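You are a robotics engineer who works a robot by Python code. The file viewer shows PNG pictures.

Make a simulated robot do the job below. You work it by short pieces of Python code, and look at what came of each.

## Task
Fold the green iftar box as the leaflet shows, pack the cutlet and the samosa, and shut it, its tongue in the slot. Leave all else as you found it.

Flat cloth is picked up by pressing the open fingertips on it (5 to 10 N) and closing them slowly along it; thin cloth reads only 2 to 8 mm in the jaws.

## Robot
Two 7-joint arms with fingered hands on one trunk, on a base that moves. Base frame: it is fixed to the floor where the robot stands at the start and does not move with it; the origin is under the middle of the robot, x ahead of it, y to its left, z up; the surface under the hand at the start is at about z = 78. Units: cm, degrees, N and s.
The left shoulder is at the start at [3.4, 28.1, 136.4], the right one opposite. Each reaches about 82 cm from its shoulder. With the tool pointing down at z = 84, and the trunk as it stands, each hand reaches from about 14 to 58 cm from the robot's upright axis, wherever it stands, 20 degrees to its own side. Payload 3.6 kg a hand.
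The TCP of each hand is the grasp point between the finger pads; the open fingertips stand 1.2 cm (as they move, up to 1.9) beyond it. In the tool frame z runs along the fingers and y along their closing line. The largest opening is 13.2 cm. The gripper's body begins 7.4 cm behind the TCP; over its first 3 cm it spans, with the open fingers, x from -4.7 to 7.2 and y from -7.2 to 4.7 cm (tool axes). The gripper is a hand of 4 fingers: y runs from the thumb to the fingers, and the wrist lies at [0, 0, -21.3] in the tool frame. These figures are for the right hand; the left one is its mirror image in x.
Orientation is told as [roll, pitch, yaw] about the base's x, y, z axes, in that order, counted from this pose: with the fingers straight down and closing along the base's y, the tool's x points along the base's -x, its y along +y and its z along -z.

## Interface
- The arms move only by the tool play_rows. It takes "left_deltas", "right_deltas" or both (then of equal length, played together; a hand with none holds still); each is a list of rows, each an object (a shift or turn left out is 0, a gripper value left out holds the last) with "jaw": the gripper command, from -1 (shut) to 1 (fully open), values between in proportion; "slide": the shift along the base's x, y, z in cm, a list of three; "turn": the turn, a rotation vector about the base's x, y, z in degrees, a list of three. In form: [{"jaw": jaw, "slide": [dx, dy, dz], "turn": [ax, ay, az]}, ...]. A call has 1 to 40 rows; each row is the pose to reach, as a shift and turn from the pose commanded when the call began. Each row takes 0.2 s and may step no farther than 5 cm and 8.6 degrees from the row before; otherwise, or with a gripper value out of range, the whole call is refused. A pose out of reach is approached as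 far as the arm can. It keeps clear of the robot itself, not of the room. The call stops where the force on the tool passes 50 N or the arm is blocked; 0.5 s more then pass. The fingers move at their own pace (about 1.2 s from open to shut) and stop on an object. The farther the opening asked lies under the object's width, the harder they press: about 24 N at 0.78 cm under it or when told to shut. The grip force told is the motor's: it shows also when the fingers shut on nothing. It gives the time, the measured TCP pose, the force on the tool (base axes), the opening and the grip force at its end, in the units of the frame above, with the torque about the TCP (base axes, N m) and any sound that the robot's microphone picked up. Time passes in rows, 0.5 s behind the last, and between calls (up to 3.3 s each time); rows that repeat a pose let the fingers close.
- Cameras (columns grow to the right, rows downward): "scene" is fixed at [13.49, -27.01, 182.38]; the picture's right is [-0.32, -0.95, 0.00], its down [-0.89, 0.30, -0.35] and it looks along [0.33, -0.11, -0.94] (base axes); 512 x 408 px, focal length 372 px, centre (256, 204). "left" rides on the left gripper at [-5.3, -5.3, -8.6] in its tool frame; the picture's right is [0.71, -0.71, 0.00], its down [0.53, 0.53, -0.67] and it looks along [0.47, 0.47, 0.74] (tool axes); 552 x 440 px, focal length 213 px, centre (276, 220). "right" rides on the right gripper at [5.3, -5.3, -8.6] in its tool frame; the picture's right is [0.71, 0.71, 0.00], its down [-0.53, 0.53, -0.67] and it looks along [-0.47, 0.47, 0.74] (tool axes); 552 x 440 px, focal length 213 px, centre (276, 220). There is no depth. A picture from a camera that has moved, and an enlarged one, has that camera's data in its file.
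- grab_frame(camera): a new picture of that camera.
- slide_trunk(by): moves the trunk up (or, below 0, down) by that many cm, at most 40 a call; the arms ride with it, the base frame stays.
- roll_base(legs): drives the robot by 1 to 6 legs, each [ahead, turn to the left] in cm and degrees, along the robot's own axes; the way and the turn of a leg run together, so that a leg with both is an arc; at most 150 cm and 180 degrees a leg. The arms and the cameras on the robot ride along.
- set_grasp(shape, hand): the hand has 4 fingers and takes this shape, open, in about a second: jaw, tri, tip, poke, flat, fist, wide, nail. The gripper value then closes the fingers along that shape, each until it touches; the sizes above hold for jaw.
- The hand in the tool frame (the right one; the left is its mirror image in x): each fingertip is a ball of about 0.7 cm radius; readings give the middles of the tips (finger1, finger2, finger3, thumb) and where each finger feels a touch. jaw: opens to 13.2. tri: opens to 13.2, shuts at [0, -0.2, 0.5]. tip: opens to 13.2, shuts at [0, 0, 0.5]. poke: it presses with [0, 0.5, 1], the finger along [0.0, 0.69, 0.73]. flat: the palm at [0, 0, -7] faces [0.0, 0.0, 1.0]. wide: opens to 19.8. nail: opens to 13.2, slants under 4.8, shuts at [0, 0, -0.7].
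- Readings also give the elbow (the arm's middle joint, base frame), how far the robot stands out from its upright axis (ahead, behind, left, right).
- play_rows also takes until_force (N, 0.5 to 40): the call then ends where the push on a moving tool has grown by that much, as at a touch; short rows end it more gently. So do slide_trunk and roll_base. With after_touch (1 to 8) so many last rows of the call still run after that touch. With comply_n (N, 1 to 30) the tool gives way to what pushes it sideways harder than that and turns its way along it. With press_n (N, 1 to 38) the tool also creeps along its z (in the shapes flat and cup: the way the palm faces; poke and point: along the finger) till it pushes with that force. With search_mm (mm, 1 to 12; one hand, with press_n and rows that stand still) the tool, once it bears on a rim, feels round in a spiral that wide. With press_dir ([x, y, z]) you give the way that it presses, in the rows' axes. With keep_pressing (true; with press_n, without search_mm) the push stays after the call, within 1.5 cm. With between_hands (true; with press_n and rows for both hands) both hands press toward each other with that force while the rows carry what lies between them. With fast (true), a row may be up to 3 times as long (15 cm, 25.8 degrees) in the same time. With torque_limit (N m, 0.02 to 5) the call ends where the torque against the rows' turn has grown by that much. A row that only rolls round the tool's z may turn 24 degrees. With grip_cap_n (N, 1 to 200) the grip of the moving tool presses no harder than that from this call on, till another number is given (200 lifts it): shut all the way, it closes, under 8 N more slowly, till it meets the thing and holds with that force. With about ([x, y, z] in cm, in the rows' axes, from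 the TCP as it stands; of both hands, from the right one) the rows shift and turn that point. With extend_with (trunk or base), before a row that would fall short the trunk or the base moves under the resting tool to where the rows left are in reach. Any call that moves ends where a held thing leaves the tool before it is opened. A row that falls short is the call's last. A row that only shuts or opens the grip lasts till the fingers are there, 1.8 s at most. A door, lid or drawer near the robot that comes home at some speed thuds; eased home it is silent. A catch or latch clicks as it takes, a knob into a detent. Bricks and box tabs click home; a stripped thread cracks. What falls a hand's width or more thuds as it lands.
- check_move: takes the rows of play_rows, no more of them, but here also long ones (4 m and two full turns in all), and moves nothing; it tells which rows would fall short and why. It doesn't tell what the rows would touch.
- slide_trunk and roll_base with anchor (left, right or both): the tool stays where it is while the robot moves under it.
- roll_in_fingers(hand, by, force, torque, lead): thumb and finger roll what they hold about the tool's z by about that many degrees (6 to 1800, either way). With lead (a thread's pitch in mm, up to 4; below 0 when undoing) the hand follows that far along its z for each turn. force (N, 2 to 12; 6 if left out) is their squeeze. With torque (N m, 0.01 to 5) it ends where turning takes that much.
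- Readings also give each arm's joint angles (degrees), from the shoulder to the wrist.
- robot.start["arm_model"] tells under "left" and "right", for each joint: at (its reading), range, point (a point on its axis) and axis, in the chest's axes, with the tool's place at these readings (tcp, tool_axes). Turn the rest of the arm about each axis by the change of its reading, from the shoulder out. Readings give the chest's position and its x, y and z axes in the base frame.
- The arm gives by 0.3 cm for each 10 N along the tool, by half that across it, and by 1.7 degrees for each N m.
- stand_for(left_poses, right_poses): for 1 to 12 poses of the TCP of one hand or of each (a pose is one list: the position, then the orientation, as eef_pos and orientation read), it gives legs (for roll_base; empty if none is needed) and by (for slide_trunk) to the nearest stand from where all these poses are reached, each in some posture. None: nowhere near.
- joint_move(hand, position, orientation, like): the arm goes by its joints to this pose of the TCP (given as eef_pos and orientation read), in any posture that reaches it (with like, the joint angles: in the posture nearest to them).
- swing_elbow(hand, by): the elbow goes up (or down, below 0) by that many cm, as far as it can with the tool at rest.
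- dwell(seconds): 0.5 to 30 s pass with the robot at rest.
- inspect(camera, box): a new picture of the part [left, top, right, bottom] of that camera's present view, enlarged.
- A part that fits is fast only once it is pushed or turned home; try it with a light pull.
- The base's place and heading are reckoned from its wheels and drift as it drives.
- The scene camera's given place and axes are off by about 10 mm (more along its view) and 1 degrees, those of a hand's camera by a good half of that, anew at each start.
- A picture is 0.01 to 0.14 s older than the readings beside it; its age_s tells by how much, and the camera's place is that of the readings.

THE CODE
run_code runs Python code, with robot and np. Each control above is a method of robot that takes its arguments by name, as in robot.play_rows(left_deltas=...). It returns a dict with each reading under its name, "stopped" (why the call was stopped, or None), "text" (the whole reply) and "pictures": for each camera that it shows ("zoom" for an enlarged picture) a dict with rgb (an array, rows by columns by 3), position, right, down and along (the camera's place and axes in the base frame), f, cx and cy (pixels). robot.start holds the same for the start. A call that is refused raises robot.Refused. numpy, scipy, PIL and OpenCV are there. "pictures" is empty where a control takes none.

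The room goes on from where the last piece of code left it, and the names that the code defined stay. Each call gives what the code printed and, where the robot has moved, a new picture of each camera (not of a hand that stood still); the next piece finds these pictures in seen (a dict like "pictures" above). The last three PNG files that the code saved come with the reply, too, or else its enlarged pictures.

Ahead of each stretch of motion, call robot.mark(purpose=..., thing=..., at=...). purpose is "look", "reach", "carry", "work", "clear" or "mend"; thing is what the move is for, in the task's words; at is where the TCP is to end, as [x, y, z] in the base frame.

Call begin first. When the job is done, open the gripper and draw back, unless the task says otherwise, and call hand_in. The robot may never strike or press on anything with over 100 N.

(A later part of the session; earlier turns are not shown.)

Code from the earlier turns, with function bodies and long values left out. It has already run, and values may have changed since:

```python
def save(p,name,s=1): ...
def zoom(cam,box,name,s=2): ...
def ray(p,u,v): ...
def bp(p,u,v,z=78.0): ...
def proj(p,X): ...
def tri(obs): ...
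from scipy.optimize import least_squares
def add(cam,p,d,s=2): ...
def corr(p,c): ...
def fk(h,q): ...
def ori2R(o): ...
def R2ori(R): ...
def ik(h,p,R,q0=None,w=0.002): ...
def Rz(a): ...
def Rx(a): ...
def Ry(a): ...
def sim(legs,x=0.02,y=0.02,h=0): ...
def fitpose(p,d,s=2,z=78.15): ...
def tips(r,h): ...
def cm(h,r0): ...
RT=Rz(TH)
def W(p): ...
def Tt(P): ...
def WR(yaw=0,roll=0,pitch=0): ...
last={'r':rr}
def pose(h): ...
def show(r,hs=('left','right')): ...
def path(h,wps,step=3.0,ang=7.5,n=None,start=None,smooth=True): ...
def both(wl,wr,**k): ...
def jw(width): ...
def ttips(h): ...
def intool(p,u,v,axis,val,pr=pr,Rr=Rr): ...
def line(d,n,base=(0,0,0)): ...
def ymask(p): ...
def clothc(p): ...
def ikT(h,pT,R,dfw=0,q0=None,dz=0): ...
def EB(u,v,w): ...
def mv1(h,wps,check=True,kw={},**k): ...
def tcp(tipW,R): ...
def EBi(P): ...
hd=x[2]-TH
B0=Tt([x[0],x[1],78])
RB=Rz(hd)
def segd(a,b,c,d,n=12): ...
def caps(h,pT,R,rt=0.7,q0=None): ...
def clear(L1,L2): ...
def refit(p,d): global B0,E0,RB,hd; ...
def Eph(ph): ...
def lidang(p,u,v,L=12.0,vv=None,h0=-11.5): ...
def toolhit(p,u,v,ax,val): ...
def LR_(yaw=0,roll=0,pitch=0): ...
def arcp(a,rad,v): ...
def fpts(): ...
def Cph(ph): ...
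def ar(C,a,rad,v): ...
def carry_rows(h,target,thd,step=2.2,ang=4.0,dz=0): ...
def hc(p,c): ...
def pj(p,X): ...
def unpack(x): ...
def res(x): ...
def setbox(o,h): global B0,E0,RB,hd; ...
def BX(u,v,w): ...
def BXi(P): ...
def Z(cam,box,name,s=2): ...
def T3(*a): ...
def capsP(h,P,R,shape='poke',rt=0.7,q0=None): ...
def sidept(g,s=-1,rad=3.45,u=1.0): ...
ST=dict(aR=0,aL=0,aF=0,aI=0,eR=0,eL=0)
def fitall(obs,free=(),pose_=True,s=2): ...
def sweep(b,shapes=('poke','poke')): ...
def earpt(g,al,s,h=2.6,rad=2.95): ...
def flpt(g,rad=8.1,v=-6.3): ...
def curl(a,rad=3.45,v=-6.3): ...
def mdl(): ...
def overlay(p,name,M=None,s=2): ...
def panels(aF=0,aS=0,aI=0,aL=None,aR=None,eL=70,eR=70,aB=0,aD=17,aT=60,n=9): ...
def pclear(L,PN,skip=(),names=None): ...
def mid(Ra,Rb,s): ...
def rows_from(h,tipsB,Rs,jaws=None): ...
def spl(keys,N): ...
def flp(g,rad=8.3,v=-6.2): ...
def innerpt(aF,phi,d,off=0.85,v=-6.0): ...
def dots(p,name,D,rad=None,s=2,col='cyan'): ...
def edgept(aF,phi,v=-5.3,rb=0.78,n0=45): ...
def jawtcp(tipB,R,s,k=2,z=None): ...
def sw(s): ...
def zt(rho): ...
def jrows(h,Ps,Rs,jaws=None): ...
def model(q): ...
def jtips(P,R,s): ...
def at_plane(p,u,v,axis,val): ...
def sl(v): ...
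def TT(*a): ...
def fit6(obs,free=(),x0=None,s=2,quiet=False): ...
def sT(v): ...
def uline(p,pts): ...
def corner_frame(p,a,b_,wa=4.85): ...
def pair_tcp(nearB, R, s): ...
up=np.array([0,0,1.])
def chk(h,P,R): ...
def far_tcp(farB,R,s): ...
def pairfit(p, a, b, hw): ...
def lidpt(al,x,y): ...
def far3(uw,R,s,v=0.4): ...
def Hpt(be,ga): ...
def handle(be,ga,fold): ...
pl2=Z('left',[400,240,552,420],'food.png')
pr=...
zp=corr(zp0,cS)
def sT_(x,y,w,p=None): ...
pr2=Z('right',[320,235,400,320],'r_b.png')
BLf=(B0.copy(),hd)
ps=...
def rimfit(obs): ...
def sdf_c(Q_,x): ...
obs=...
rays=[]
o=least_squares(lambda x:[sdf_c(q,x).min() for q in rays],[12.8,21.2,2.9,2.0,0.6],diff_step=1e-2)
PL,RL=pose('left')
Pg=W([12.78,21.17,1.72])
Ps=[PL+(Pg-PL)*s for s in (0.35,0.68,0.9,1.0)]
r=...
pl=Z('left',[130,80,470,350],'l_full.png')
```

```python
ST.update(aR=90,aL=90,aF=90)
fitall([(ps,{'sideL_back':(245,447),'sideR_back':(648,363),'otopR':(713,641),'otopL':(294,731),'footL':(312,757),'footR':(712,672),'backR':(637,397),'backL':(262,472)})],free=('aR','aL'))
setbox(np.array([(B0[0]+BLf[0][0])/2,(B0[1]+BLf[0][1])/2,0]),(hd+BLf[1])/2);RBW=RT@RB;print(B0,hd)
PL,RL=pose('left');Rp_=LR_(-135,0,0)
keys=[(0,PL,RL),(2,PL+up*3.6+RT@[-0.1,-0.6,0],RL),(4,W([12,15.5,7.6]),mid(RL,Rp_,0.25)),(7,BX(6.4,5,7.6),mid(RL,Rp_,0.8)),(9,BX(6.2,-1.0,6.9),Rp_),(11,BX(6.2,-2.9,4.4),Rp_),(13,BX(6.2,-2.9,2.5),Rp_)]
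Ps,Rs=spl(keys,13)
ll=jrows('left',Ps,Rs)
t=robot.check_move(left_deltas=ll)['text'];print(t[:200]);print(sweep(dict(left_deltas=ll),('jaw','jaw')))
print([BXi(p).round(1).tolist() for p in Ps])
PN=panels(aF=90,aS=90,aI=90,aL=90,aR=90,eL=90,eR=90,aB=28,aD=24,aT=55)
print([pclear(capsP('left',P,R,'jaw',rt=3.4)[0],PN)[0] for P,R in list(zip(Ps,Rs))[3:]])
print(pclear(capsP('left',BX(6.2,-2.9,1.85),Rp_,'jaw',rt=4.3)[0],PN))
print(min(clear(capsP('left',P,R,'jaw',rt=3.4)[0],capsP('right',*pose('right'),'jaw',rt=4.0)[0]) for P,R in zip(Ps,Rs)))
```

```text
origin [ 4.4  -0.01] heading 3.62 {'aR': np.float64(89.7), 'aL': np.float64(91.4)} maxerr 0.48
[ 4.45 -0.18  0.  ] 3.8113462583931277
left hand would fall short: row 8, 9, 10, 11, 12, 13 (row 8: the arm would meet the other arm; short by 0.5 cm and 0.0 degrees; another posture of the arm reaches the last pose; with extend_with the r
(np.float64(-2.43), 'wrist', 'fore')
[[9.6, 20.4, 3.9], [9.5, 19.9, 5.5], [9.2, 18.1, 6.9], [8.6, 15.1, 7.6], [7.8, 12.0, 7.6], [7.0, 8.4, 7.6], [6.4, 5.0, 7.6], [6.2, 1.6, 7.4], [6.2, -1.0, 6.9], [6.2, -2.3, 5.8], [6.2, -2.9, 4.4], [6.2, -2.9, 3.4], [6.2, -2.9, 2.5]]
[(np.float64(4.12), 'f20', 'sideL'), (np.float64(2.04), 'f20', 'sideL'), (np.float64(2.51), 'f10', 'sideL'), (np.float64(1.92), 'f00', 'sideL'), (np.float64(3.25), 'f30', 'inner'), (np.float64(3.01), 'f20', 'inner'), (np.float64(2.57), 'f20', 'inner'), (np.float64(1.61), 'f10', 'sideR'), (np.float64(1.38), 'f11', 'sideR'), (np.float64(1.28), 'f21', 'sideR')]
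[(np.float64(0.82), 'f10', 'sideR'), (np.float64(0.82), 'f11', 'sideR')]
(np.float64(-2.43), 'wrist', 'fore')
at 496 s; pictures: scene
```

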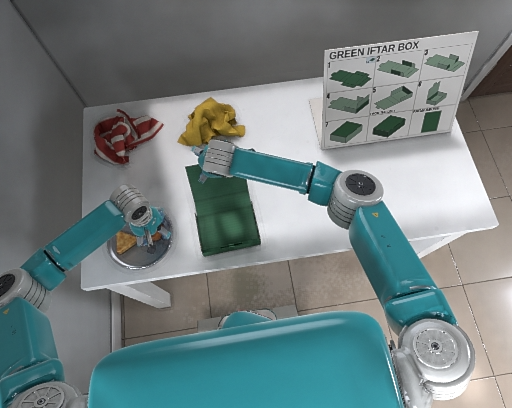

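```python
h=at_plane(pr,345,388,1,-2.8-0.0);print('hinge',h,'lidL',at_plane(pr,342,711,1,8.25),'crease',at_plane(pr,613,590,1,8.25),'tip',pairfit(pr,(337,490),(336,657),1.85))
print(np.round([BXi(t) for t in tips(last['r'],'right')],1))
PLs,RLs=Ps,Rs
def tipk(tipB,R,s,k):
    rho=s/np.sqrt(2);d=[(1,0),(0,1),(-1,0),(0,-1)][k];return BX(*tipB)-R@np.array([d[0]*rho,d[1]*rho,0.5])
for ro,pi_,v in [(15,-10,-5.7),(20,-10,-5.7),(25,-10,-6.3),(20,-15,-6.3),(25,-15,-6.3),(25,-5,-6.3),(30,-10,-6.5)]:
    R=LR_(45,ro,pi_);P=tipk((24.0,v,10.8),R,5.7,3)
    Lr,q,e=capsP('right',P,R,'jaw',rt=4.0)
    print(ro,pi_,jtips(P,R,5.7).tolist(),np.round(q),round(e,2),min(clear(capsP('left',P2,R2,'jaw',rt=3.4)[0],Lr) for P2,R2 in list(zip(PLs,RLs))[6:]))
```

```text
hinge [22.49 -2.8  11.92] lidL [22.56  8.25 11.96] crease [15.91  8.25  2.58] tip (array([20.96, -1.49, 15.13]), np.float64(0.03))
[[19.2 -2.4 11.5]
 [18.8  3.3 12.1]
 [23.8  3.4 14.6]
 [24.3 -2.3 14.1]]
15 -10 [[18.4, -5.7, 9.8], [18.1, -0.2, 11.3], [23.7, -0.2, 12.3], [24.0, -5.7, 10.8]] [ 68.  15. -56.  57.  66. -72. -91.] 0.0 (np.float64(3.69), 'wrist', 'wrist')
20 -10 [[18.4, -5.7, 9.8], [18.0, -0.3, 11.7], [23.7, -0.3, 12.7], [24.0, -5.7, 10.8]] [ 65.  16. -54.  59.  68. -70. -94.] 0.0 (np.float64(4.24), 'wrist', 'wrist')
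25 -10 [[18.4, -6.3, 9.8], [18.0, -1.1, 12.2], [23.6, -1.1, 13.2], [24.0, -6.3, 10.8]] [ 63.  19. -51.  61.  71. -69. -97.] 0.0 (np.float64(5.0), 'wrist', 'wrist')
20 -15 [[18.5, -6.3, 9.3], [18.0, -0.9, 11.2], [23.5, -0.9, 12.7], [24.0, -6.3, 10.8]] [ 63.  20. -56.  66.  65. -66. -90.] 0.0 (np.float64(3.32), 'wrist', 'wrist')
25 -15 [[18.5, -6.3, 9.3], [17.9, -1.1, 11.7], [23.4, -1.1, 13.1], [24.0, -6.3, 10.8]] [ 61.  21. -54.  67.  68. -64. -94.] 0.0 (np.float64(4.08), 'wrist', 'wrist')
25 -5 [[18.3, -6.3, 10.3], [18.1, -1.1, 12.7], [23.8, -1.1, 13.2], [24.0, -6.3, 10.8]] [  65.   16.  -48.   53.   74.  -73. -101.] 0.0 (np.float64(5.46), 'wrist', 'f11')
30 -10 [[18.4, -6.5, 9.8], [17.9, -1.6, 12.6], [23.5, -1.6, 13.6], [24.0, -6.5, 10.8]] [  60.   20.  -48.   61.   74.  -67. -101.] 0.0 (np.float64(4.92), 'wrist', 'f11')
at 496 s; pictures: none, as the robot has not moved
```

```python
Rw=LR_(45,15,-10);Pw=tipk((24.2,-5.7,11.0),Rw,5.7,3)
P0,R0r=pose('right')
Pr,Rr_=spl([(0,P0,R0r),(5,Pw,Rw),(13,Pw,Rw)],13)
b=dict(left_deltas=jrows('left',PLs,RLs),right_deltas=jrows('right',Pr,Rr_))
t=robot.check_move(**b)['text'];print(t[:200]);print(sweep(b,('jaw','jaw')))
if 'short' not in t:
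    robot.mark(purpose='carry',thing='cutlet',at=[float(x) for x in BX(6.2,-2.9,1.9)])
    r=robot.play_rows(**b);show(r)
    if not r['stopped']:
        print(BXi(r['left_eef_pos']))
        r=robot.play_rows(left_deltas=[{'slide':[0,0,-0.15*(i+1)]} for i in range(7)],until_force=1.5);show(r,['left']);print(BXi(r['left_eef_pos']))
    pl=Z('left',[60,40,500,390],'l_full.png')
```

```text
every row is in reach
left fingertips at the last pose, as now bent (base frame): [[44.4, -34.7, 80.0], [49.1, -35.3, 80.0], [49.5, -30.6, 80.0], [44.9, -30.1, 80.0]]
right fingertips at the last pose
(np.float64(3.9), 'wrist', 'wrist')
t 498.8 stopped: None
  left T [10.96 -2.6   2.47] ori [0.2, -0.2, -141.3] F [-0.85 -0.36 -0.2 ] w 5.37 g 8.4 q [ 59.   6. -66.  68.  56. -86.  27.]
  right T [25.98 -2.   11.67] ori [3.5, -17.4, 39.4] F [ 0.51 -0.01  0.3 ] w 6.67 g 0.1 q [ 69.  15. -58.  56.  68. -72. -91.]
  > left_touch: [[-2.8, -0.12, 0.56], [-0.08, 3.03, 0.42], [2.9, 0.1, 0.5], [0.11, -2.74, 0.52]]
  > left joints allow a turn about the tool's z of: [200.0, -160.0]
  > right joints allow a turn about the tool's z of: [90.0, -80.0]
[ 6.34 -2.84  2.47]
t 501.0 stopped: stopped in row 7 (left hand): the force on the tool changed by as much as was asked; the commanded pose now lies on the row's line, as far along as the tool got
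  left T [10.93 -2.53  1.49] ori [0.2, -0.2, -141.2] F [ 0.2   0.04 -0.6 ] w 5.41 g 8.2 q [ 58.   5. -67.  67.  55. -85.  26.]
  > left_touch: [[-2.95, -0.09, 0.45], [-0.07, 2.91, 0.46], [2.85, 0.04, 0.53], [0.1, -2.78, 0.5]]
  > left joints allow a turn about the tool's z of: [200.0, -160.0]
  > stopped in row 7 (left hand): the force on the tool changed by as much as was asked; the commanded pose now lies on the row's line, as far along as the tool got
[ 6.31 -2.77  1.49]
at 501 s; pictures: scene, right, left, l_full.png
```

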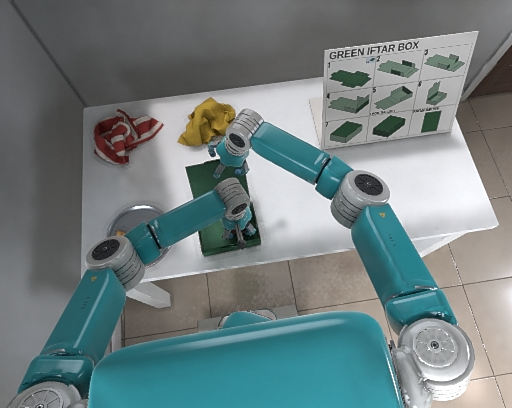

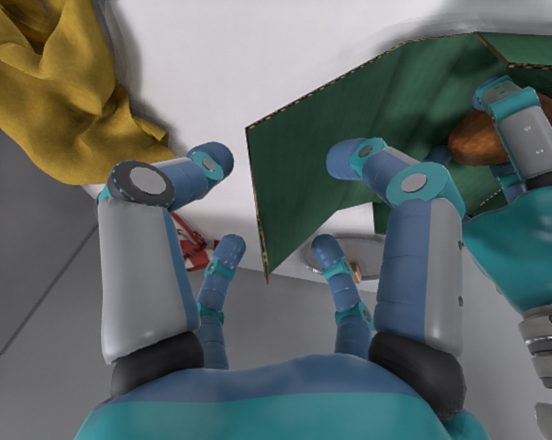

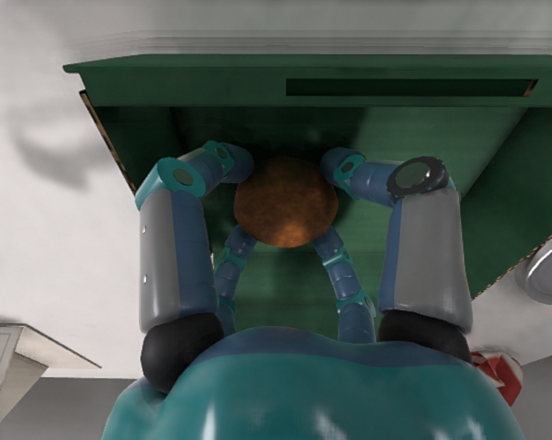

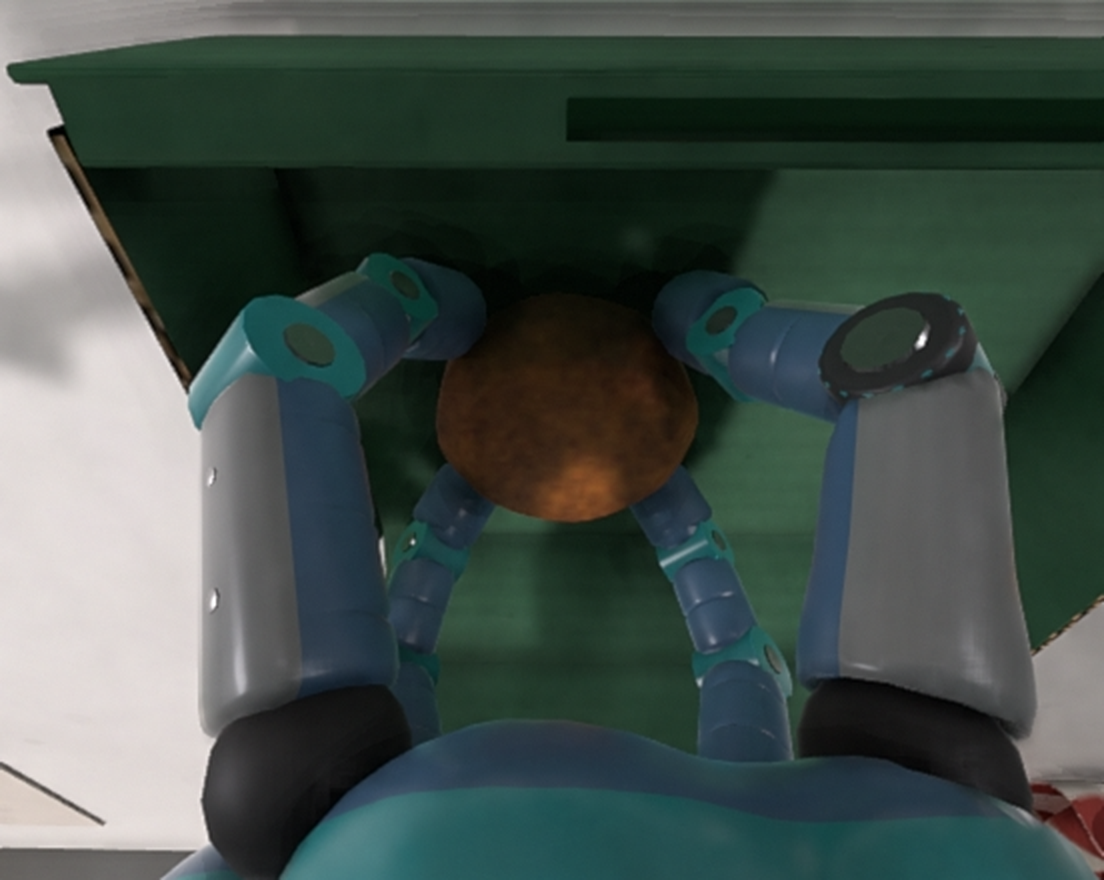

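```python
robot.mark(purpose='clear',thing='cutlet',at=[float(x) for x in pose('left')[0]+up*5])
r=robot.play_rows(left_deltas=[{'jaw':jw(7.1)}]);show(r,['left']);print(r['left_fingertips'])
if r['left_gripper_force']<1 and not r['stopped']:
    PL,RL=pose('left');Rs_=WR(-103,0,0);Psam=W([10.55,29.15,6.6])
    keys=[(0,PL,RL),(2,PL+up*4.2,RL),(4,BX(6.4,1.5,7.8),mid(RL,Rs_,0.12)),(7,W([10.4,13,8.0]),mid(RL,Rs_,0.5)),(10,W([10.5,25,7.6]),mid(RL,Rs_,0.9)),(12,Psam,Rs_)]
    Ps,Rs=spl(keys,12);ll=jrows('left',Ps,Rs)
    t=robot.check_move(left_deltas=ll)['text'];print(t[:200]);print(sweep(dict(left_deltas=ll),('jaw','jaw')))
    print([pclear(capsP('left',P,R,'jaw',rt=4.25)[0],PN)[0][0] for P,R in zip(Ps,Rs)])
    if 'short' not in t:
        robot.mark(purpose='reach',thing='samosa',at=[float(x) for x in W([10.55,29.15,2.0])])
        r=robot.play_rows(left_deltas=ll);show(r,['left'])
        pl=Z('left',[130,60,470,330],'l_full.png')
```

```text
t 502.3 stopped: None
  left T [10.94 -2.52  1.51] ori [0.3, -0.2, -141.2] F [-0.48  0.42  0.  ] w 7.05 g 0.1 q [ 58.   5. -66.  67.  55. -85.  26.]
  > left_mean force: [-0.09, 0.06, -0.18]
  > right_mean force: [0.24, -0.05, -0.08]
  > left joints allow a turn about the tool's z of: [200.0, -160.0]
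[[-4.15, 0.0, 0.54], [-0.02, 4.24, 0.5], [4.03, 0.02, 0.48], [-0.04, -4.18, 0.48]]
every row is in reach
left fingertips at the last pose, as now bent (base frame): [[50.6, -5.3, 84.1], [56.1, -3.1, 84.1], [53.9, 2.3, 84.2], [48.4, 0.2, 84.1]]
(np.float64(4.08), 'wrist', 'wrist')
[np.float64(1.07), np.float64(1.68), np.float64(2.61), np.float64(3.02), np.float64(2.1), np.float64(2.74), np.float64(2.33), np.float64(4.9), np.float64(8.58), np.float64(11.54), np.float64(13.68), np.float64(15.18)]
t 505.1 stopped: None
  left T [10.42 28.95  6.45] ori [0.1, 0.3, -113.8] F [-0.11 -0.53  0.3 ] w 7.06 g 0.0 q [ 39.  53. -49. 102.  63. -89.  35.]
  > left joints allow a turn about the tool's z of: [210.0, -160.0]
at 505 s; pictures: scene, left, l_full.png
```

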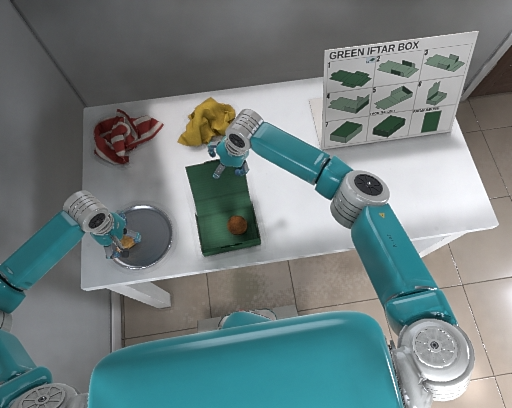

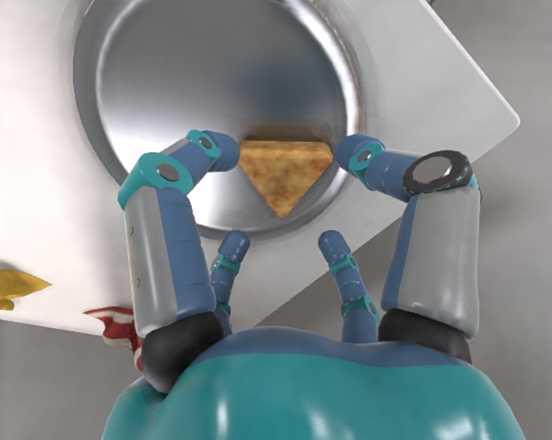

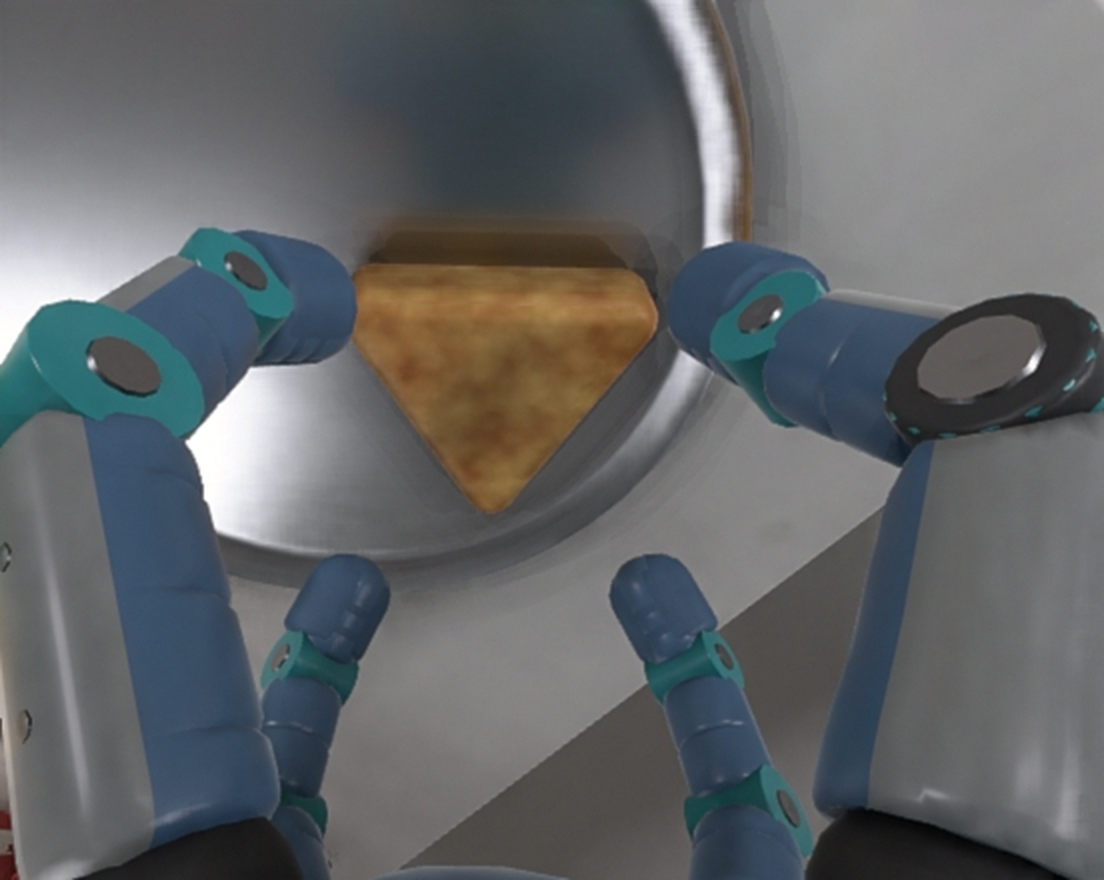

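```python
c=[sT_(352,318,2.1,pl),sT_(657,318,2.1,pl),sT_(490,514,2.3,pl)];print(c,'base bottom',sT_(400,264,0.8,pl),sT_(600,268,0.8,pl))
PL,RL=pose('left');Tc=Tt(PL);a=np.radians(32);ex=np.array([np.cos(a),np.sin(a),0]);ey=np.array([-ex[1],ex[0],0])
for q in c+[sT_(400,264,0.8,pl),sT_(600,268,0.8,pl)]: print(np.round([(q-Tc)@ex,(q-Tc)@ey],2))
print([np.round([(Tt(t)-Tc)@ex,(Tt(t)-Tc)@ey],2).tolist() for t in tips(r,'left')])
```

```text
[array([11.53, 25.78,  2.1 ]), array([ 8.24, 31.26,  2.1 ]), array([14.59, 31.1 ,  2.3 ])] base bottom [10.51 26.28  0.8 ] [ 8.35 30.07  0.8 ]
[-0.73 -3.28]
[-0.62  3.11]
[ 4.68 -0.39]
[-1.33 -2.31]
[-1.16  2.05]
[[-2.95, -2.91], [2.96, -3.03], [3.0, 2.93], [-2.96, 2.95]]
at 505 s; pictures: none, as the robot has not moved
```

```python
Pg=W(Tc+0.22*ex-0.18*ey);Pg[2]=78+1.98;Rg=WR(-105,0,0)
Ps,Rs=spl([(0,PL,RL),(1,PL+(Pg-PL)*0.35,mid(RL,Rg,0.5)),(2,PL+(Pg-PL)*0.68,Rg),(3,PL+(Pg-PL)*0.9,Rg),(4,Pg,Rg)],4)
robot.mark(purpose='reach',thing='samosa',at=[float(x) for x in Pg])
r=robot.play_rows(left_deltas=jrows('left',Ps,Rs));show(r,['left'])
if not r['stopped'] and abs(r['left_wrist_force'][2])<3:
    r=robot.play_rows(left_deltas=[{'jaw':jw(3.4)}]*4,grip_cap_n=8);show(r,['left']);print(r['left_fingertips'])
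pl=Z('left',[130,80,470,350],'l_full.png')
```

```text
t 506.4 stopped: None
  left T [10.7  29.15  2.03] ori [-0.2, -0.3, -115.1] F [ 0.64 -0.7  -0.6 ] w 7.06 g 0.1 q [ 37.  50. -51.  97.  60. -84.  31.]
  > left joints allow a turn about the tool's z of: [210.0, -200.0]
t 507.9 stopped: None
  left T [10.73 29.16  2.05] ori [-0.2, -0.3, -115.1] F [-0.91 -0.57 -0.1 ] w 4.75 g 7.7 q [ 37.  50. -51.  97.  60. -84.  31.]
  > left_mean force: [0.01, 0.12, -0.09]
  > left_touch: [[-2.5, 0.23, 0.37], [0.01, 2.65, 0.51], [2.66, 0.03, 0.57], [0.27, -2.43, 0.35]]
  > right_mean force: [0.01, 0.08, -0.08]
  > left joints allow a turn about the tool's z of: [210.0, -200.0]
[[-2.81, 0.04, 0.44], [-0.09, 2.99, 0.49], [3.0, 0.0, 0.53], [-0.04, -2.79, 0.39]]
at 508 s; pictures: scene, left, l_full.png
```

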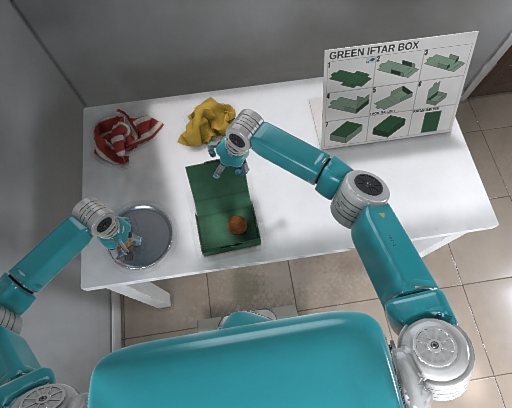

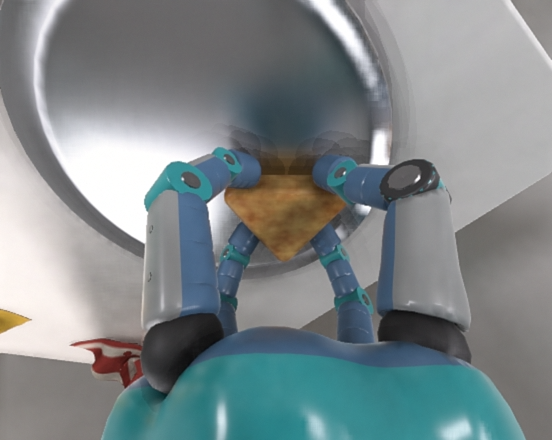

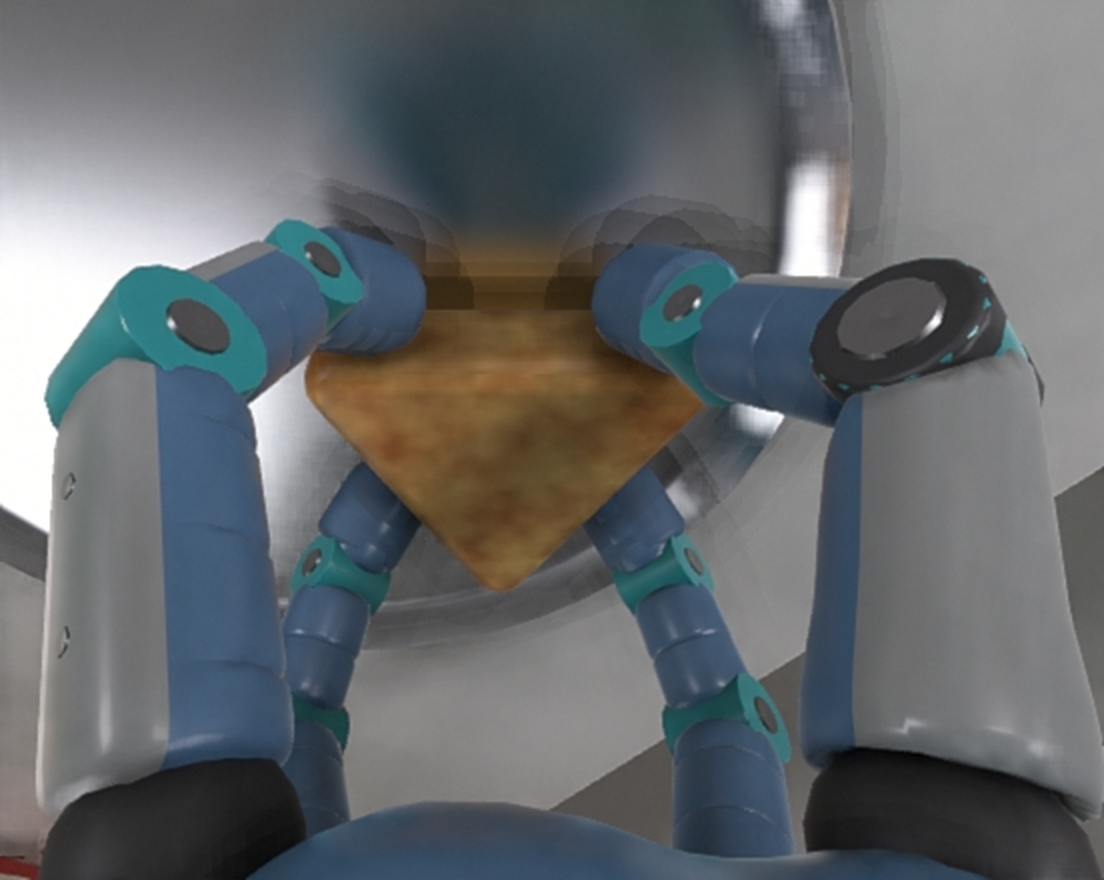

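```python
PL,RL=pose('left');Rp_=LR_(-135,0,0)
keys=[(0,PL,RL),(2,PL+up*3.6+RT@[0,-0.8,0],RL),(4,W([10.5,23,7.6]),mid(RL,Rp_,0.25)),(7,BX(6.0,11.5,7.7),mid(RL,Rp_,0.8)),(9,BX(5.7,5.0,7.2),Rp_),(11,BX(5.65,3.4,4.5),Rp_),(13,BX(5.65,3.4,2.2),Rp_)]
Ps,Rs=spl(keys,13);ll=jrows('left',Ps,Rs)
t=robot.check_move(left_deltas=ll)['text'];print(t[:200]);print(sweep(dict(left_deltas=ll),('jaw','jaw')))
print([BXi(p).round(1).tolist() for p in Ps]);print([pclear(capsP('left',P,R,'jaw',rt=3.0)[0],PN)[0][0] for P,R in zip(Ps,Rs)])
if 'short' not in t:
    robot.mark(purpose='carry',thing='samosa',at=[float(x) for x in BX(5.65,3.4,1.65)])
    r=robot.play_rows(left_deltas=ll);show(r,['left'])
    if not r['stopped']:
        print(BXi(r['left_eef_pos']))
        r=robot.play_rows(left_deltas=[{'slide':[0,0,-0.15*(i+1)]} for i in range(6)],until_force=1.5);show(r,['left']);print(BXi(r['left_eef_pos']))
    pl=Z('left',[0,0,552,440],'l_full.png')
```

```text
every row is in reach
left fingertips at the last pose, as now bent (base frame): [[44.9, -28.3, 79.9], [48.9, -28.9, 79.8], [49.4, -24.7, 79.8], [45.3, -24.3, 79.9]]
(np.float64(7.64), 'wrist', 'wrist')
[[8.2, 28.6, 4.1], [8.2, 28.1, 5.6], [8.0, 26.0, 6.9], [7.6, 22.7, 7.6], [7.1, 19.2, 7.7], [6.4, 15.3, 7.7], [6.0, 11.5, 7.7], [5.8, 7.7, 7.6], [5.7, 5.0, 7.2], [5.7, 3.9, 6.1], [5.7, 3.4, 4.5], [5.7, 3.4, 3.3], [5.7, 3.4, 2.2]]
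[np.float64(15.53), np.float64(15.29), np.float64(13.63), np.float64(10.81), np.float64(7.78), np.float64(4.42), np.float64(2.06), np.float64(2.13), np.float64(1.66), np.float64(1.6), np.float64(1.43), np.float64(1.11), np.float64(0.94)]
t 511.0 stopped: None
  left T [9.85 3.56 2.55] ori [-0.3, 0.2, -141.4] F [ 0.56 -0.3   0.2 ] w 4.7 g 8.1 q [ 54.  16. -65.  82.  54. -89.  28.]
  > left_touch: [[-2.54, 0.29, 0.41], [0.15, 2.55, 0.38], [2.65, 0.13, 0.49], [0.24, -2.51, 0.51]]
  > left joints allow a turn about the tool's z of: [210.0, -170.0]
[5.64 3.38 2.55]
t 512.7 stopped: stopped in row 6 (left hand): the force on the tool changed by as much as was asked; the commanded pose now lies on the row's line, as far along as the tool got
  left T [10.02  3.43  1.85] ori [-0.3, 0.2, -141.4] F [-0.89 -0.16 -0.4 ] w 4.8 g 8.1 q [ 54.  16. -66.  81.  54. -88.  28.]
  > left_touch: [[-2.48, 0.3, 0.46], [0.08, 2.59, 0.37], [2.66, 0.11, 0.51], [0.34, -2.49, 0.38]]
  > left joints allow a turn about the tool's z of: [210.0, -170.0]
  > stopped in row 6 (left hand): the force on the tool changed by as much as was asked; the commanded pose now lies on the row's line, as far along as the tool got
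[5.8  3.24 1.85]
at 513 s; pictures: scene, left, l_full.png
```

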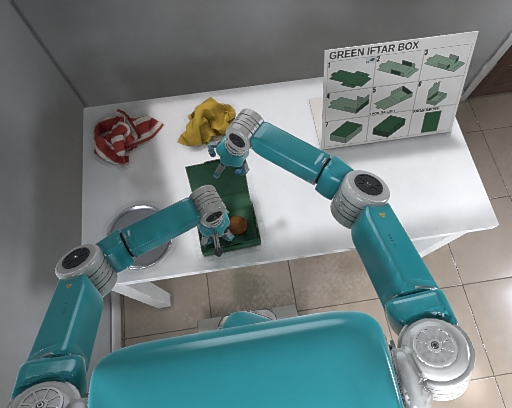

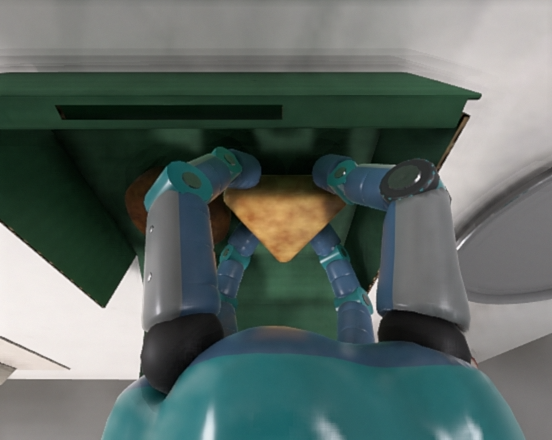

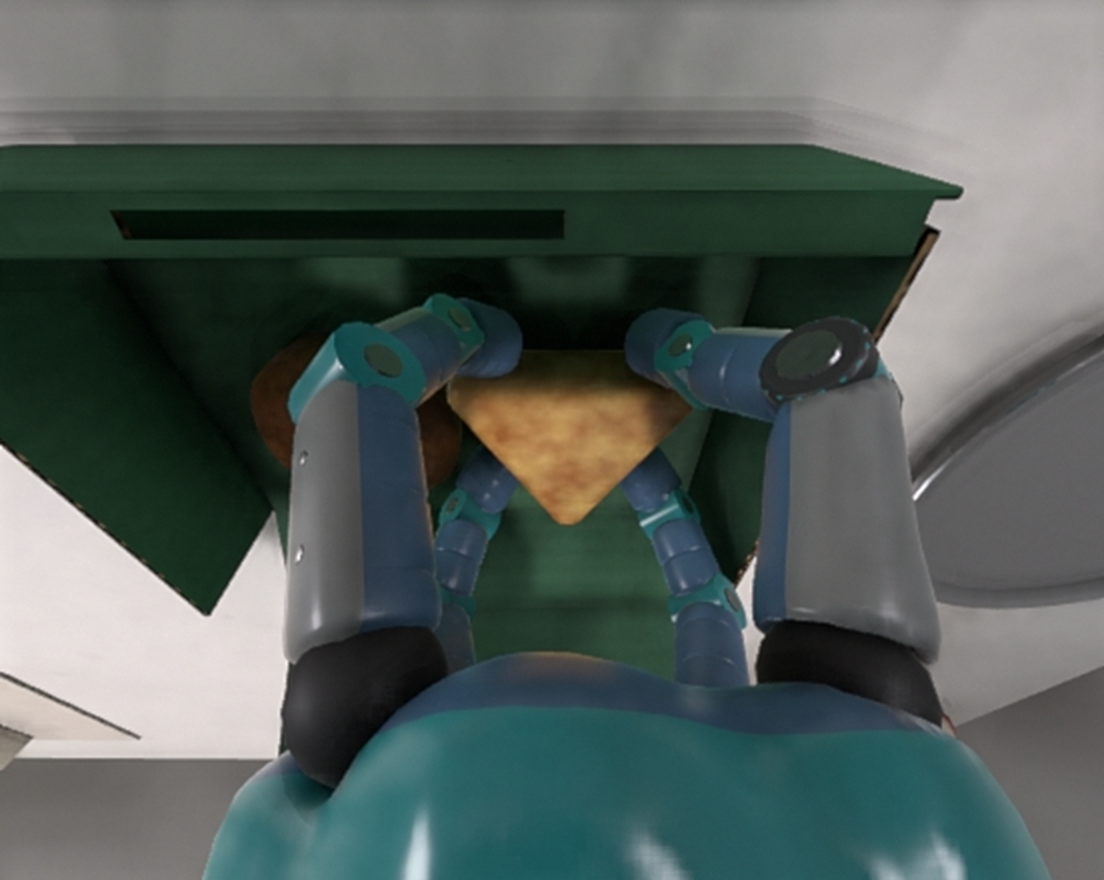

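```python
robot.mark(purpose='clear',thing='samosa',at=[float(x) for x in pose('left')[0]+up*5])
r=robot.play_rows(left_deltas=[{'jaw':jw(6.6),'slide':[0,0,-0.15]}]*4);show(r,['left']);print(r['left_fingertips'])
pa=Z('left',[40,60,180,150],'l_a.png');pb=Z('left',[250,60,490,160],'l_b.png');pl=Z('left',[0,0,552,440],'l_full.png')
```

```text
t 513.9 stopped: None
  left T [10.09  3.67  1.74] ori [-0.3, 0.2, -141.4] F [ 0.04 -0.2   0.6 ] w 6.58 g 0.0 q [ 54.  16. -66.  81.  54. -88.  28.]
  > left_mean force: [0.14, -0.02, 0.63]
  > right_mean force: [0.11, -0.14, 0.15]
  > left joints allow a turn about the tool's z of: [210.0, -170.0]
[[-3.88, 0.03, 0.53], [-0.06, 4.05, 0.48], [3.93, 0.01, 0.51], [0.03, -3.93, 0.47]]
at 514 s; pictures: scene, left, l_a.png, l_b.png, l_full.png
```

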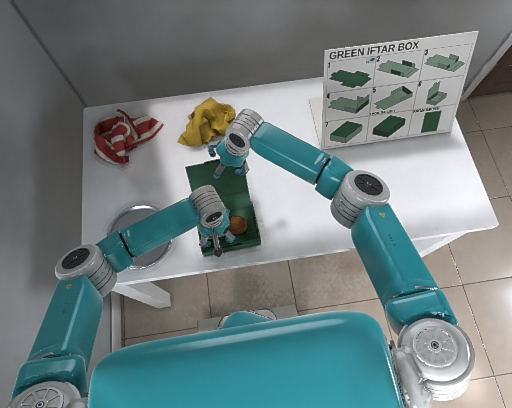

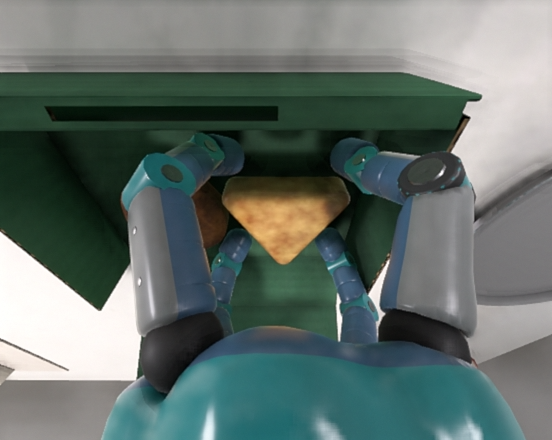

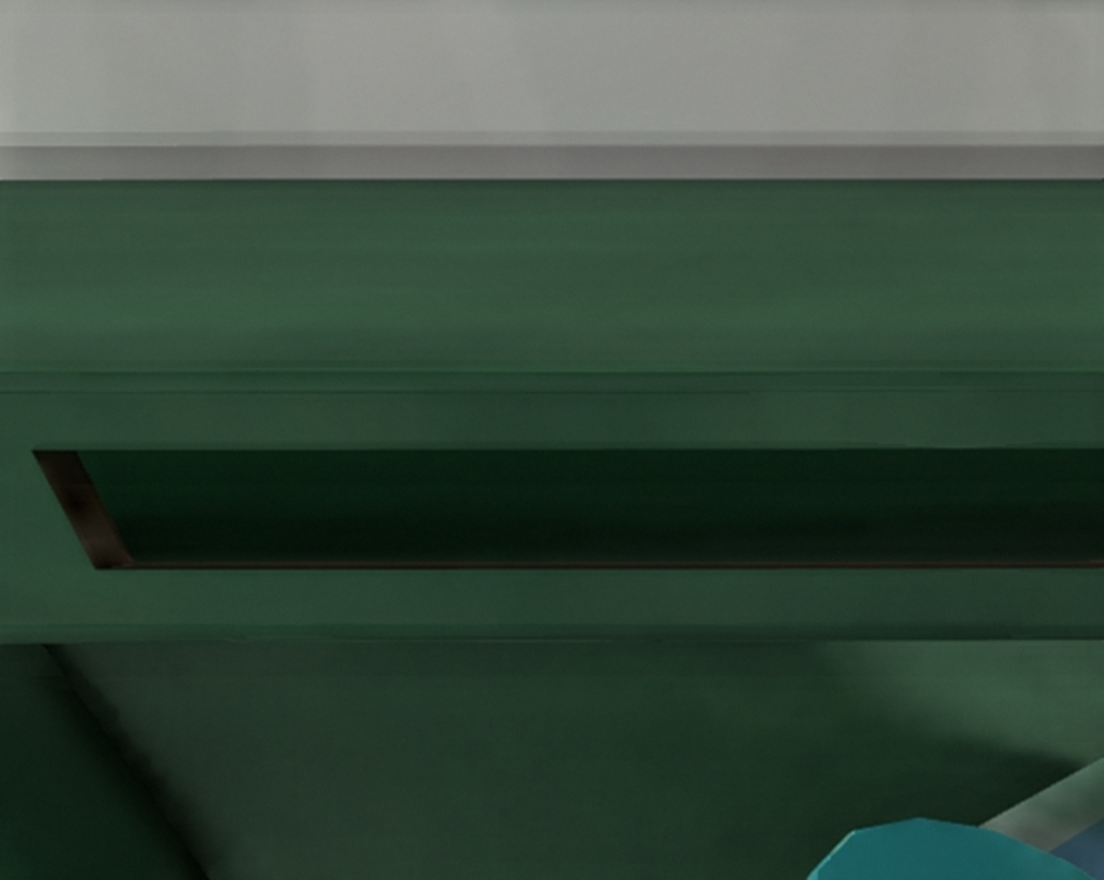

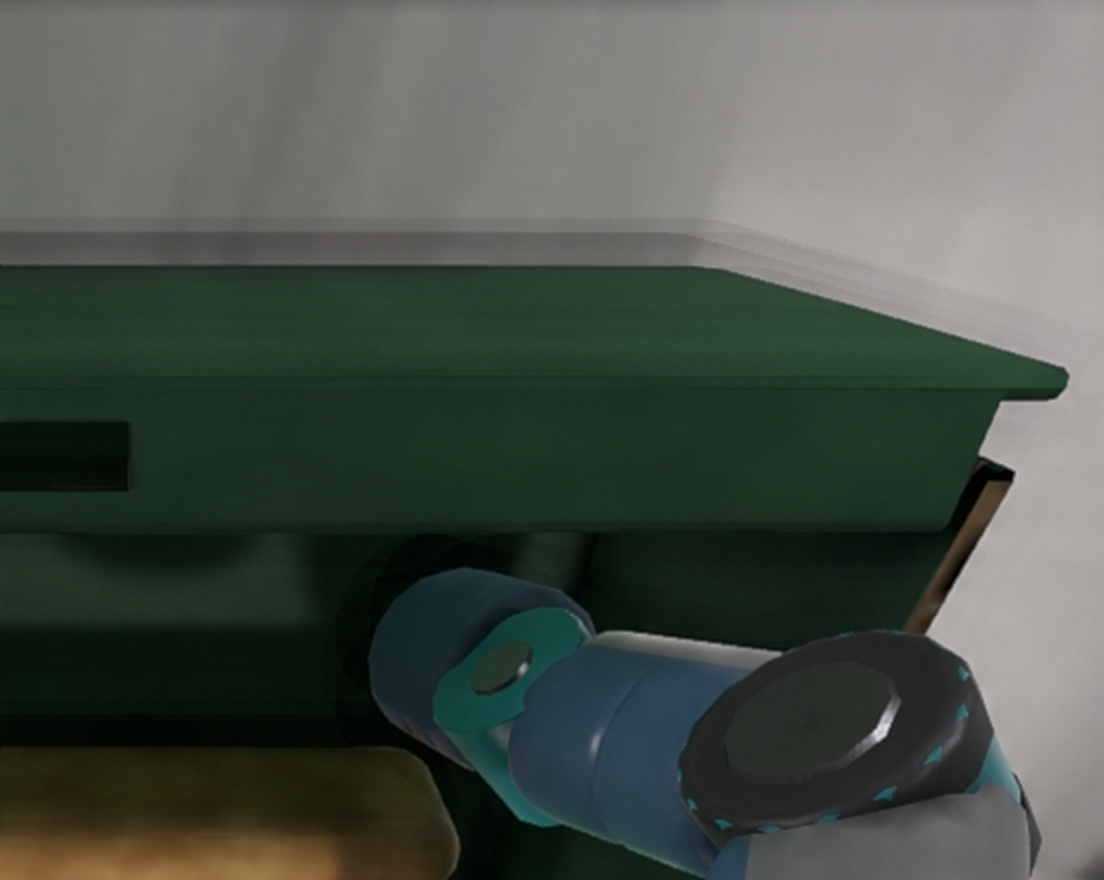

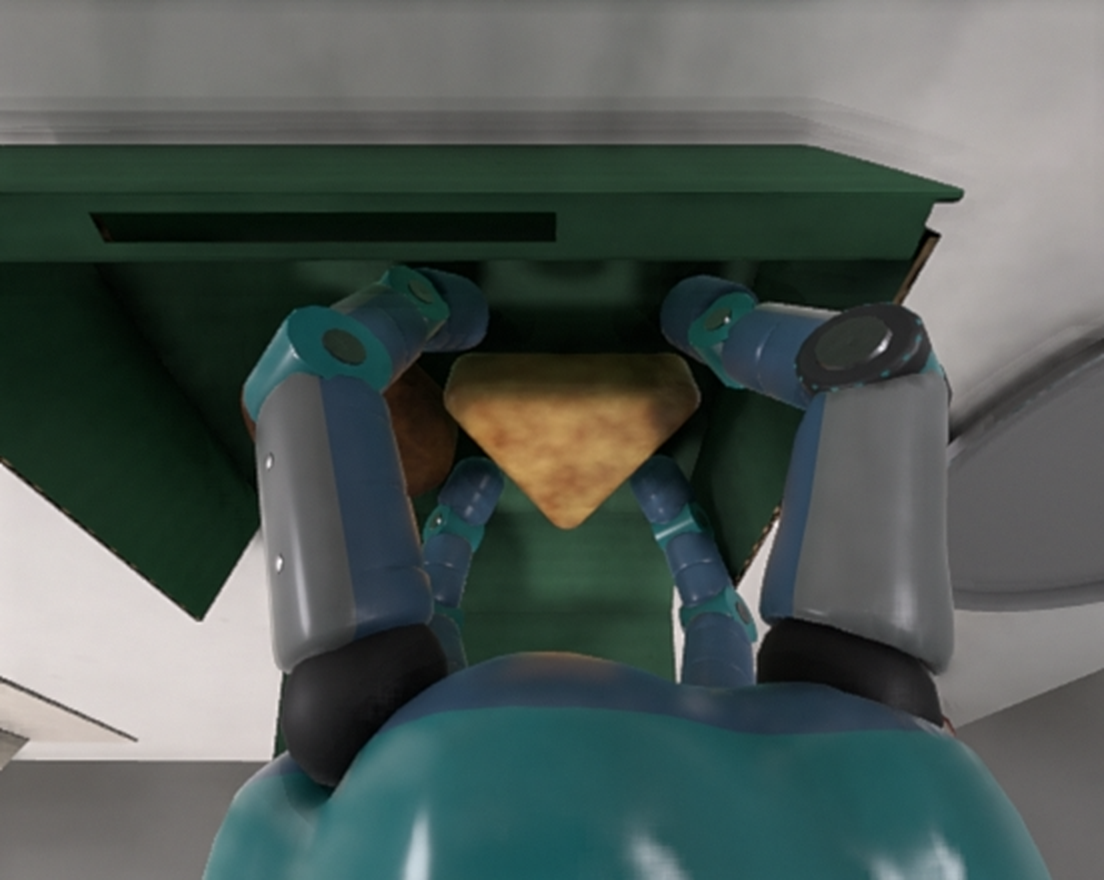

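```python
for w in (4.6,4.75,4.9):
    print(w,'slotR f/b',at_plane(pa,33,450,2,w),at_plane(pa,97,569,2,w),'slotL f/b',at_plane(pb,129,422,2,w),at_plane(pb,129,491,2,w),'front',at_plane(pb,129,378,2,w),'rear',at_plane(pb,129,532,2,w),'otopL',at_plane(pb,1068,380,2,w),'stripL',at_plane(pb,948,528,2,w))
print('foot',at_plane(pb,700,267,2,0.05),at_plane(pl,10,145,2,0.05),'sideR_back',at_plane(pl,201,620,2,4.42),'sideL front',at_plane(pb,995,468,2,4.42),BXi(pl['position']))
print('samosa apex',at_plane(pl,567,530,2,2.0),'base',at_plane(pl,560,353,2,0.5))
pr=Z('right',[380,0,552,240],'r_full.png')
```

```text
4.6 slotR f/b [-0.46 -3.35  4.6 ] [-0.08 -3.41  4.6 ] slotL f/b [-0.41  2.87  4.6 ] [-0.03  2.87  4.6 ] front [-0.64  2.87  4.6 ] rear [0.22 2.87 4.6 ] otopL [-0.58  8.27  4.6 ] stripL [0.25 8.05 4.6 ]
4.75 slotR f/b [-0.5  -3.21  4.75] [-0.13 -3.26  4.75] slotL f/b [-0.45  2.87  4.75] [-0.07  2.87  4.75] front [-0.67  2.87  4.75] rear [0.17 2.87 4.75] otopL [-0.61  8.14  4.75] stripL [0.19 7.92 4.75]
4.9 slotR f/b [-0.54 -3.06  4.9 ] [-0.18 -3.12  4.9 ] slotL f/b [-0.49  2.86  4.9 ] [-0.12  2.86  4.9 ] front [-0.7   2.86  4.9 ] rear [0.11 2.86 4.9 ] otopL [-0.65  8.01  4.9 ] stripL [0.14 7.8  4.9 ]
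foot [-0.49  8.23  0.05] [-0.62 -8.45  0.05] sideR_back [11.83 -8.89  4.42] sideL front [-0.05  8.29  4.42] [-2.03  2.75 10.88]
samosa apex [10.47  3.3   2.  ] base [4.23 3.05 0.5 ]
at 514 s; pictures: r_full.png
```

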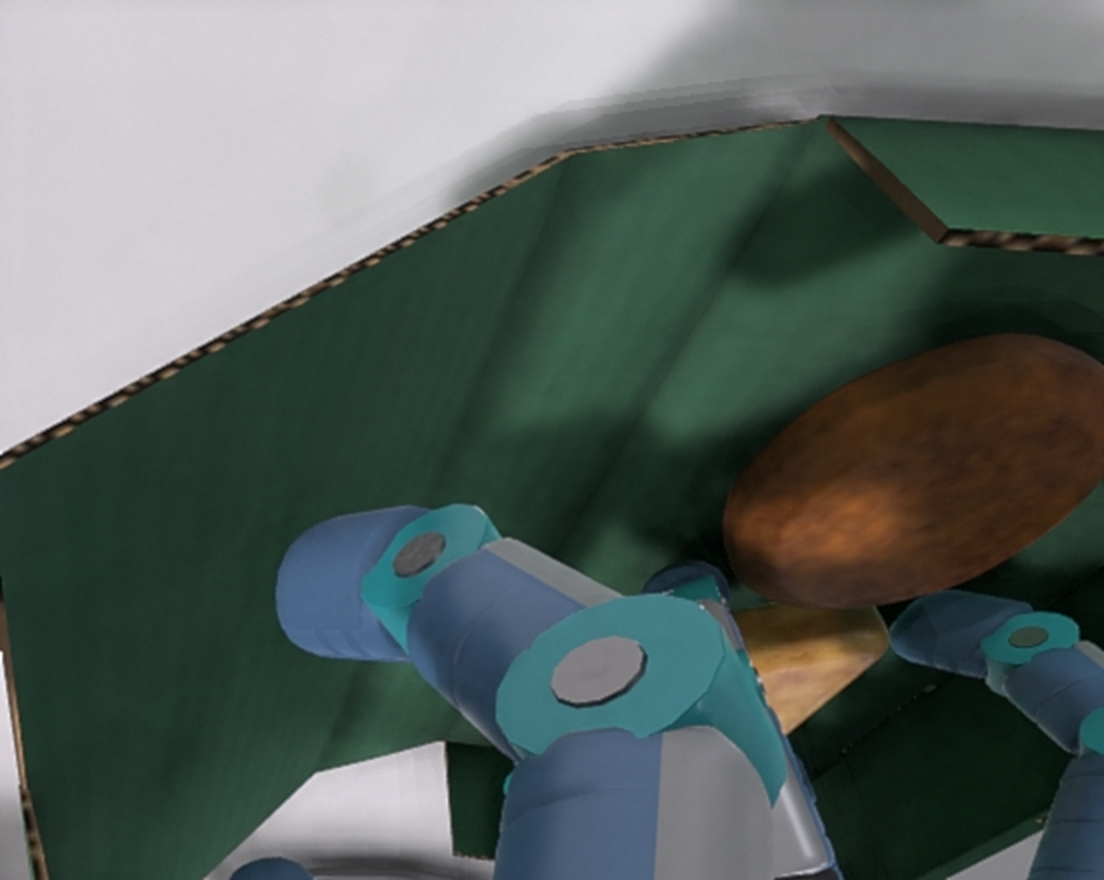

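```python
o=Tt(BX(-0.1,-0.15,0));setbox(np.array([o[0],o[1],0]),hd-0.45);RBW=RT@RB;BLf=(B0.copy(),hd);print(B0,hd)
print('slot',at_plane(pa,33,450,2,4.75),at_plane(pa,97,569,2,4.75),at_plane(pb,129,422,2,4.75),at_plane(pb,129,491,2,4.75))
SH=np.array([[-0.63,-0.02,0.44],[0.02,0.38,0.61],[0.59,0,0.51],[0,-0.45,0.57]])
Rh=LR_(-135,-25,-20)
Ph=BX(-0.05,6.6,5.4)-Rh@((SH[1]+SH[2])/2)
print(np.round([BXi(Ph+Rh@t) for t in SH],2))
PL,RL=pose('left')
keys=[(0,PL,RL),(2,PL+up*4.2,RL),(4,BX(3.2,5.2,7.8),mid(RL,Rh,0.4)),(6,Ph+up*1.7+RBW@[0.4,0,0],mid(RL,Rh,0.85)),(8,Ph+up*0.7,Rh)]
Ps,Rs=spl(keys,8);ll=jrows('left',Ps,Rs,[None,None]+[-1]*6)
t=robot.check_move(left_deltas=ll)['text'];print(t[:200]);print(sweep(dict(left_deltas=ll),('jaw','jaw')))
PN=panels(aF=90,aS=90,aI=90,aL=90,aR=90,eL=90,eR=90,aB=30,aD=25,aT=55)
print([pclear(capsP('left',P,R,'jaw',rt=rt)[0],PN)[0][0] for P,R,rt in zip(Ps,Rs,[4,4,4,3.2,2.2,1.2,0.7,0.7])])
for be,ga in((75,60),(86,60),(88,64),(90,66)):
    print(be,ga,pclear(capsP('left',Ph,Rh,'jaw')[0],panels(aB=be,aD=ga,aT=55),names=('lid','tongue')))
if 'short' not in t:
    robot.mark(purpose='reach',thing='front wall of the green iftar box, to hold it',at=[float(x) for x in Ph])
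    r=robot.play_rows(left_deltas=ll,grip_cap_n=24);show(r,['left']);print(np.round([BXi(t) for t in tips(r,'left')],2))
    pl=Z('left',[130,80,470,350],'l_full.png')
```

```text
[ 4.36 -0.34  0.  ] 3.3613462583931275
slot [-0.38 -3.06  4.75] [-0.   -3.11  4.75] [-0.37  3.01  4.75] [0.   3.02 4.75]
[[-0.92  6.19  5.43]
 [-0.15  6.27  5.47]
 [ 0.05  6.93  5.33]
 [-0.64  6.81  5.07]]
every row is in reach
left fingertips at the last pose, as now bent (base frame): [[37.8, -25.0, 84.0], [43.0, -25.7, 86.0], [44.4, -20.8, 83.7], [39.2, -20.1, 81.8]]
(np.float64(7.39), 'wrist', 'wrist')
[np.float64(0.44), np.float64(1.12), np.float64(1.34), np.float64(1.25), np.float64(0.94), np.float64(1.0), np.float64(0.81), np.float64(0.25)]
75 60 [(np.float64(3.19), 'f11', 'tongue'), (np.float64(3.19), 'f12', 'tongue')]
86 60 [(np.float64(0.91), 'f12', 'lid'), (np.float64(0.97), 'f11', 'lid')]
88 64 [(np.float64(-0.18), 'f11', 'lid'), (np.float64(-0.18), 'f12', 'lid')]
90 66 [(np.float64(-0.62), 'f11', 'lid'), (np.float64(-0.17), 'f12', 'lid')]
t 516.0 stopped: None
  left T [3.34 6.22 6.25] ori [31.6, -2.0, -147.1] F [0.14 0.33 0.7 ] w 1.23 g 0.0 q [ 34.  38. -64. 123.  31. -70.  35.]
  > left joints allow a turn about the tool's z of: [320.0, -170.0]
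[[-1.74  5.23  5.78]
 [ 0.51  5.27  6.57]
 [ 0.75  7.31  5.59]
 [-1.04  7.02  5.13]]
at 516 s; pictures: scene, left, l_full.png
```

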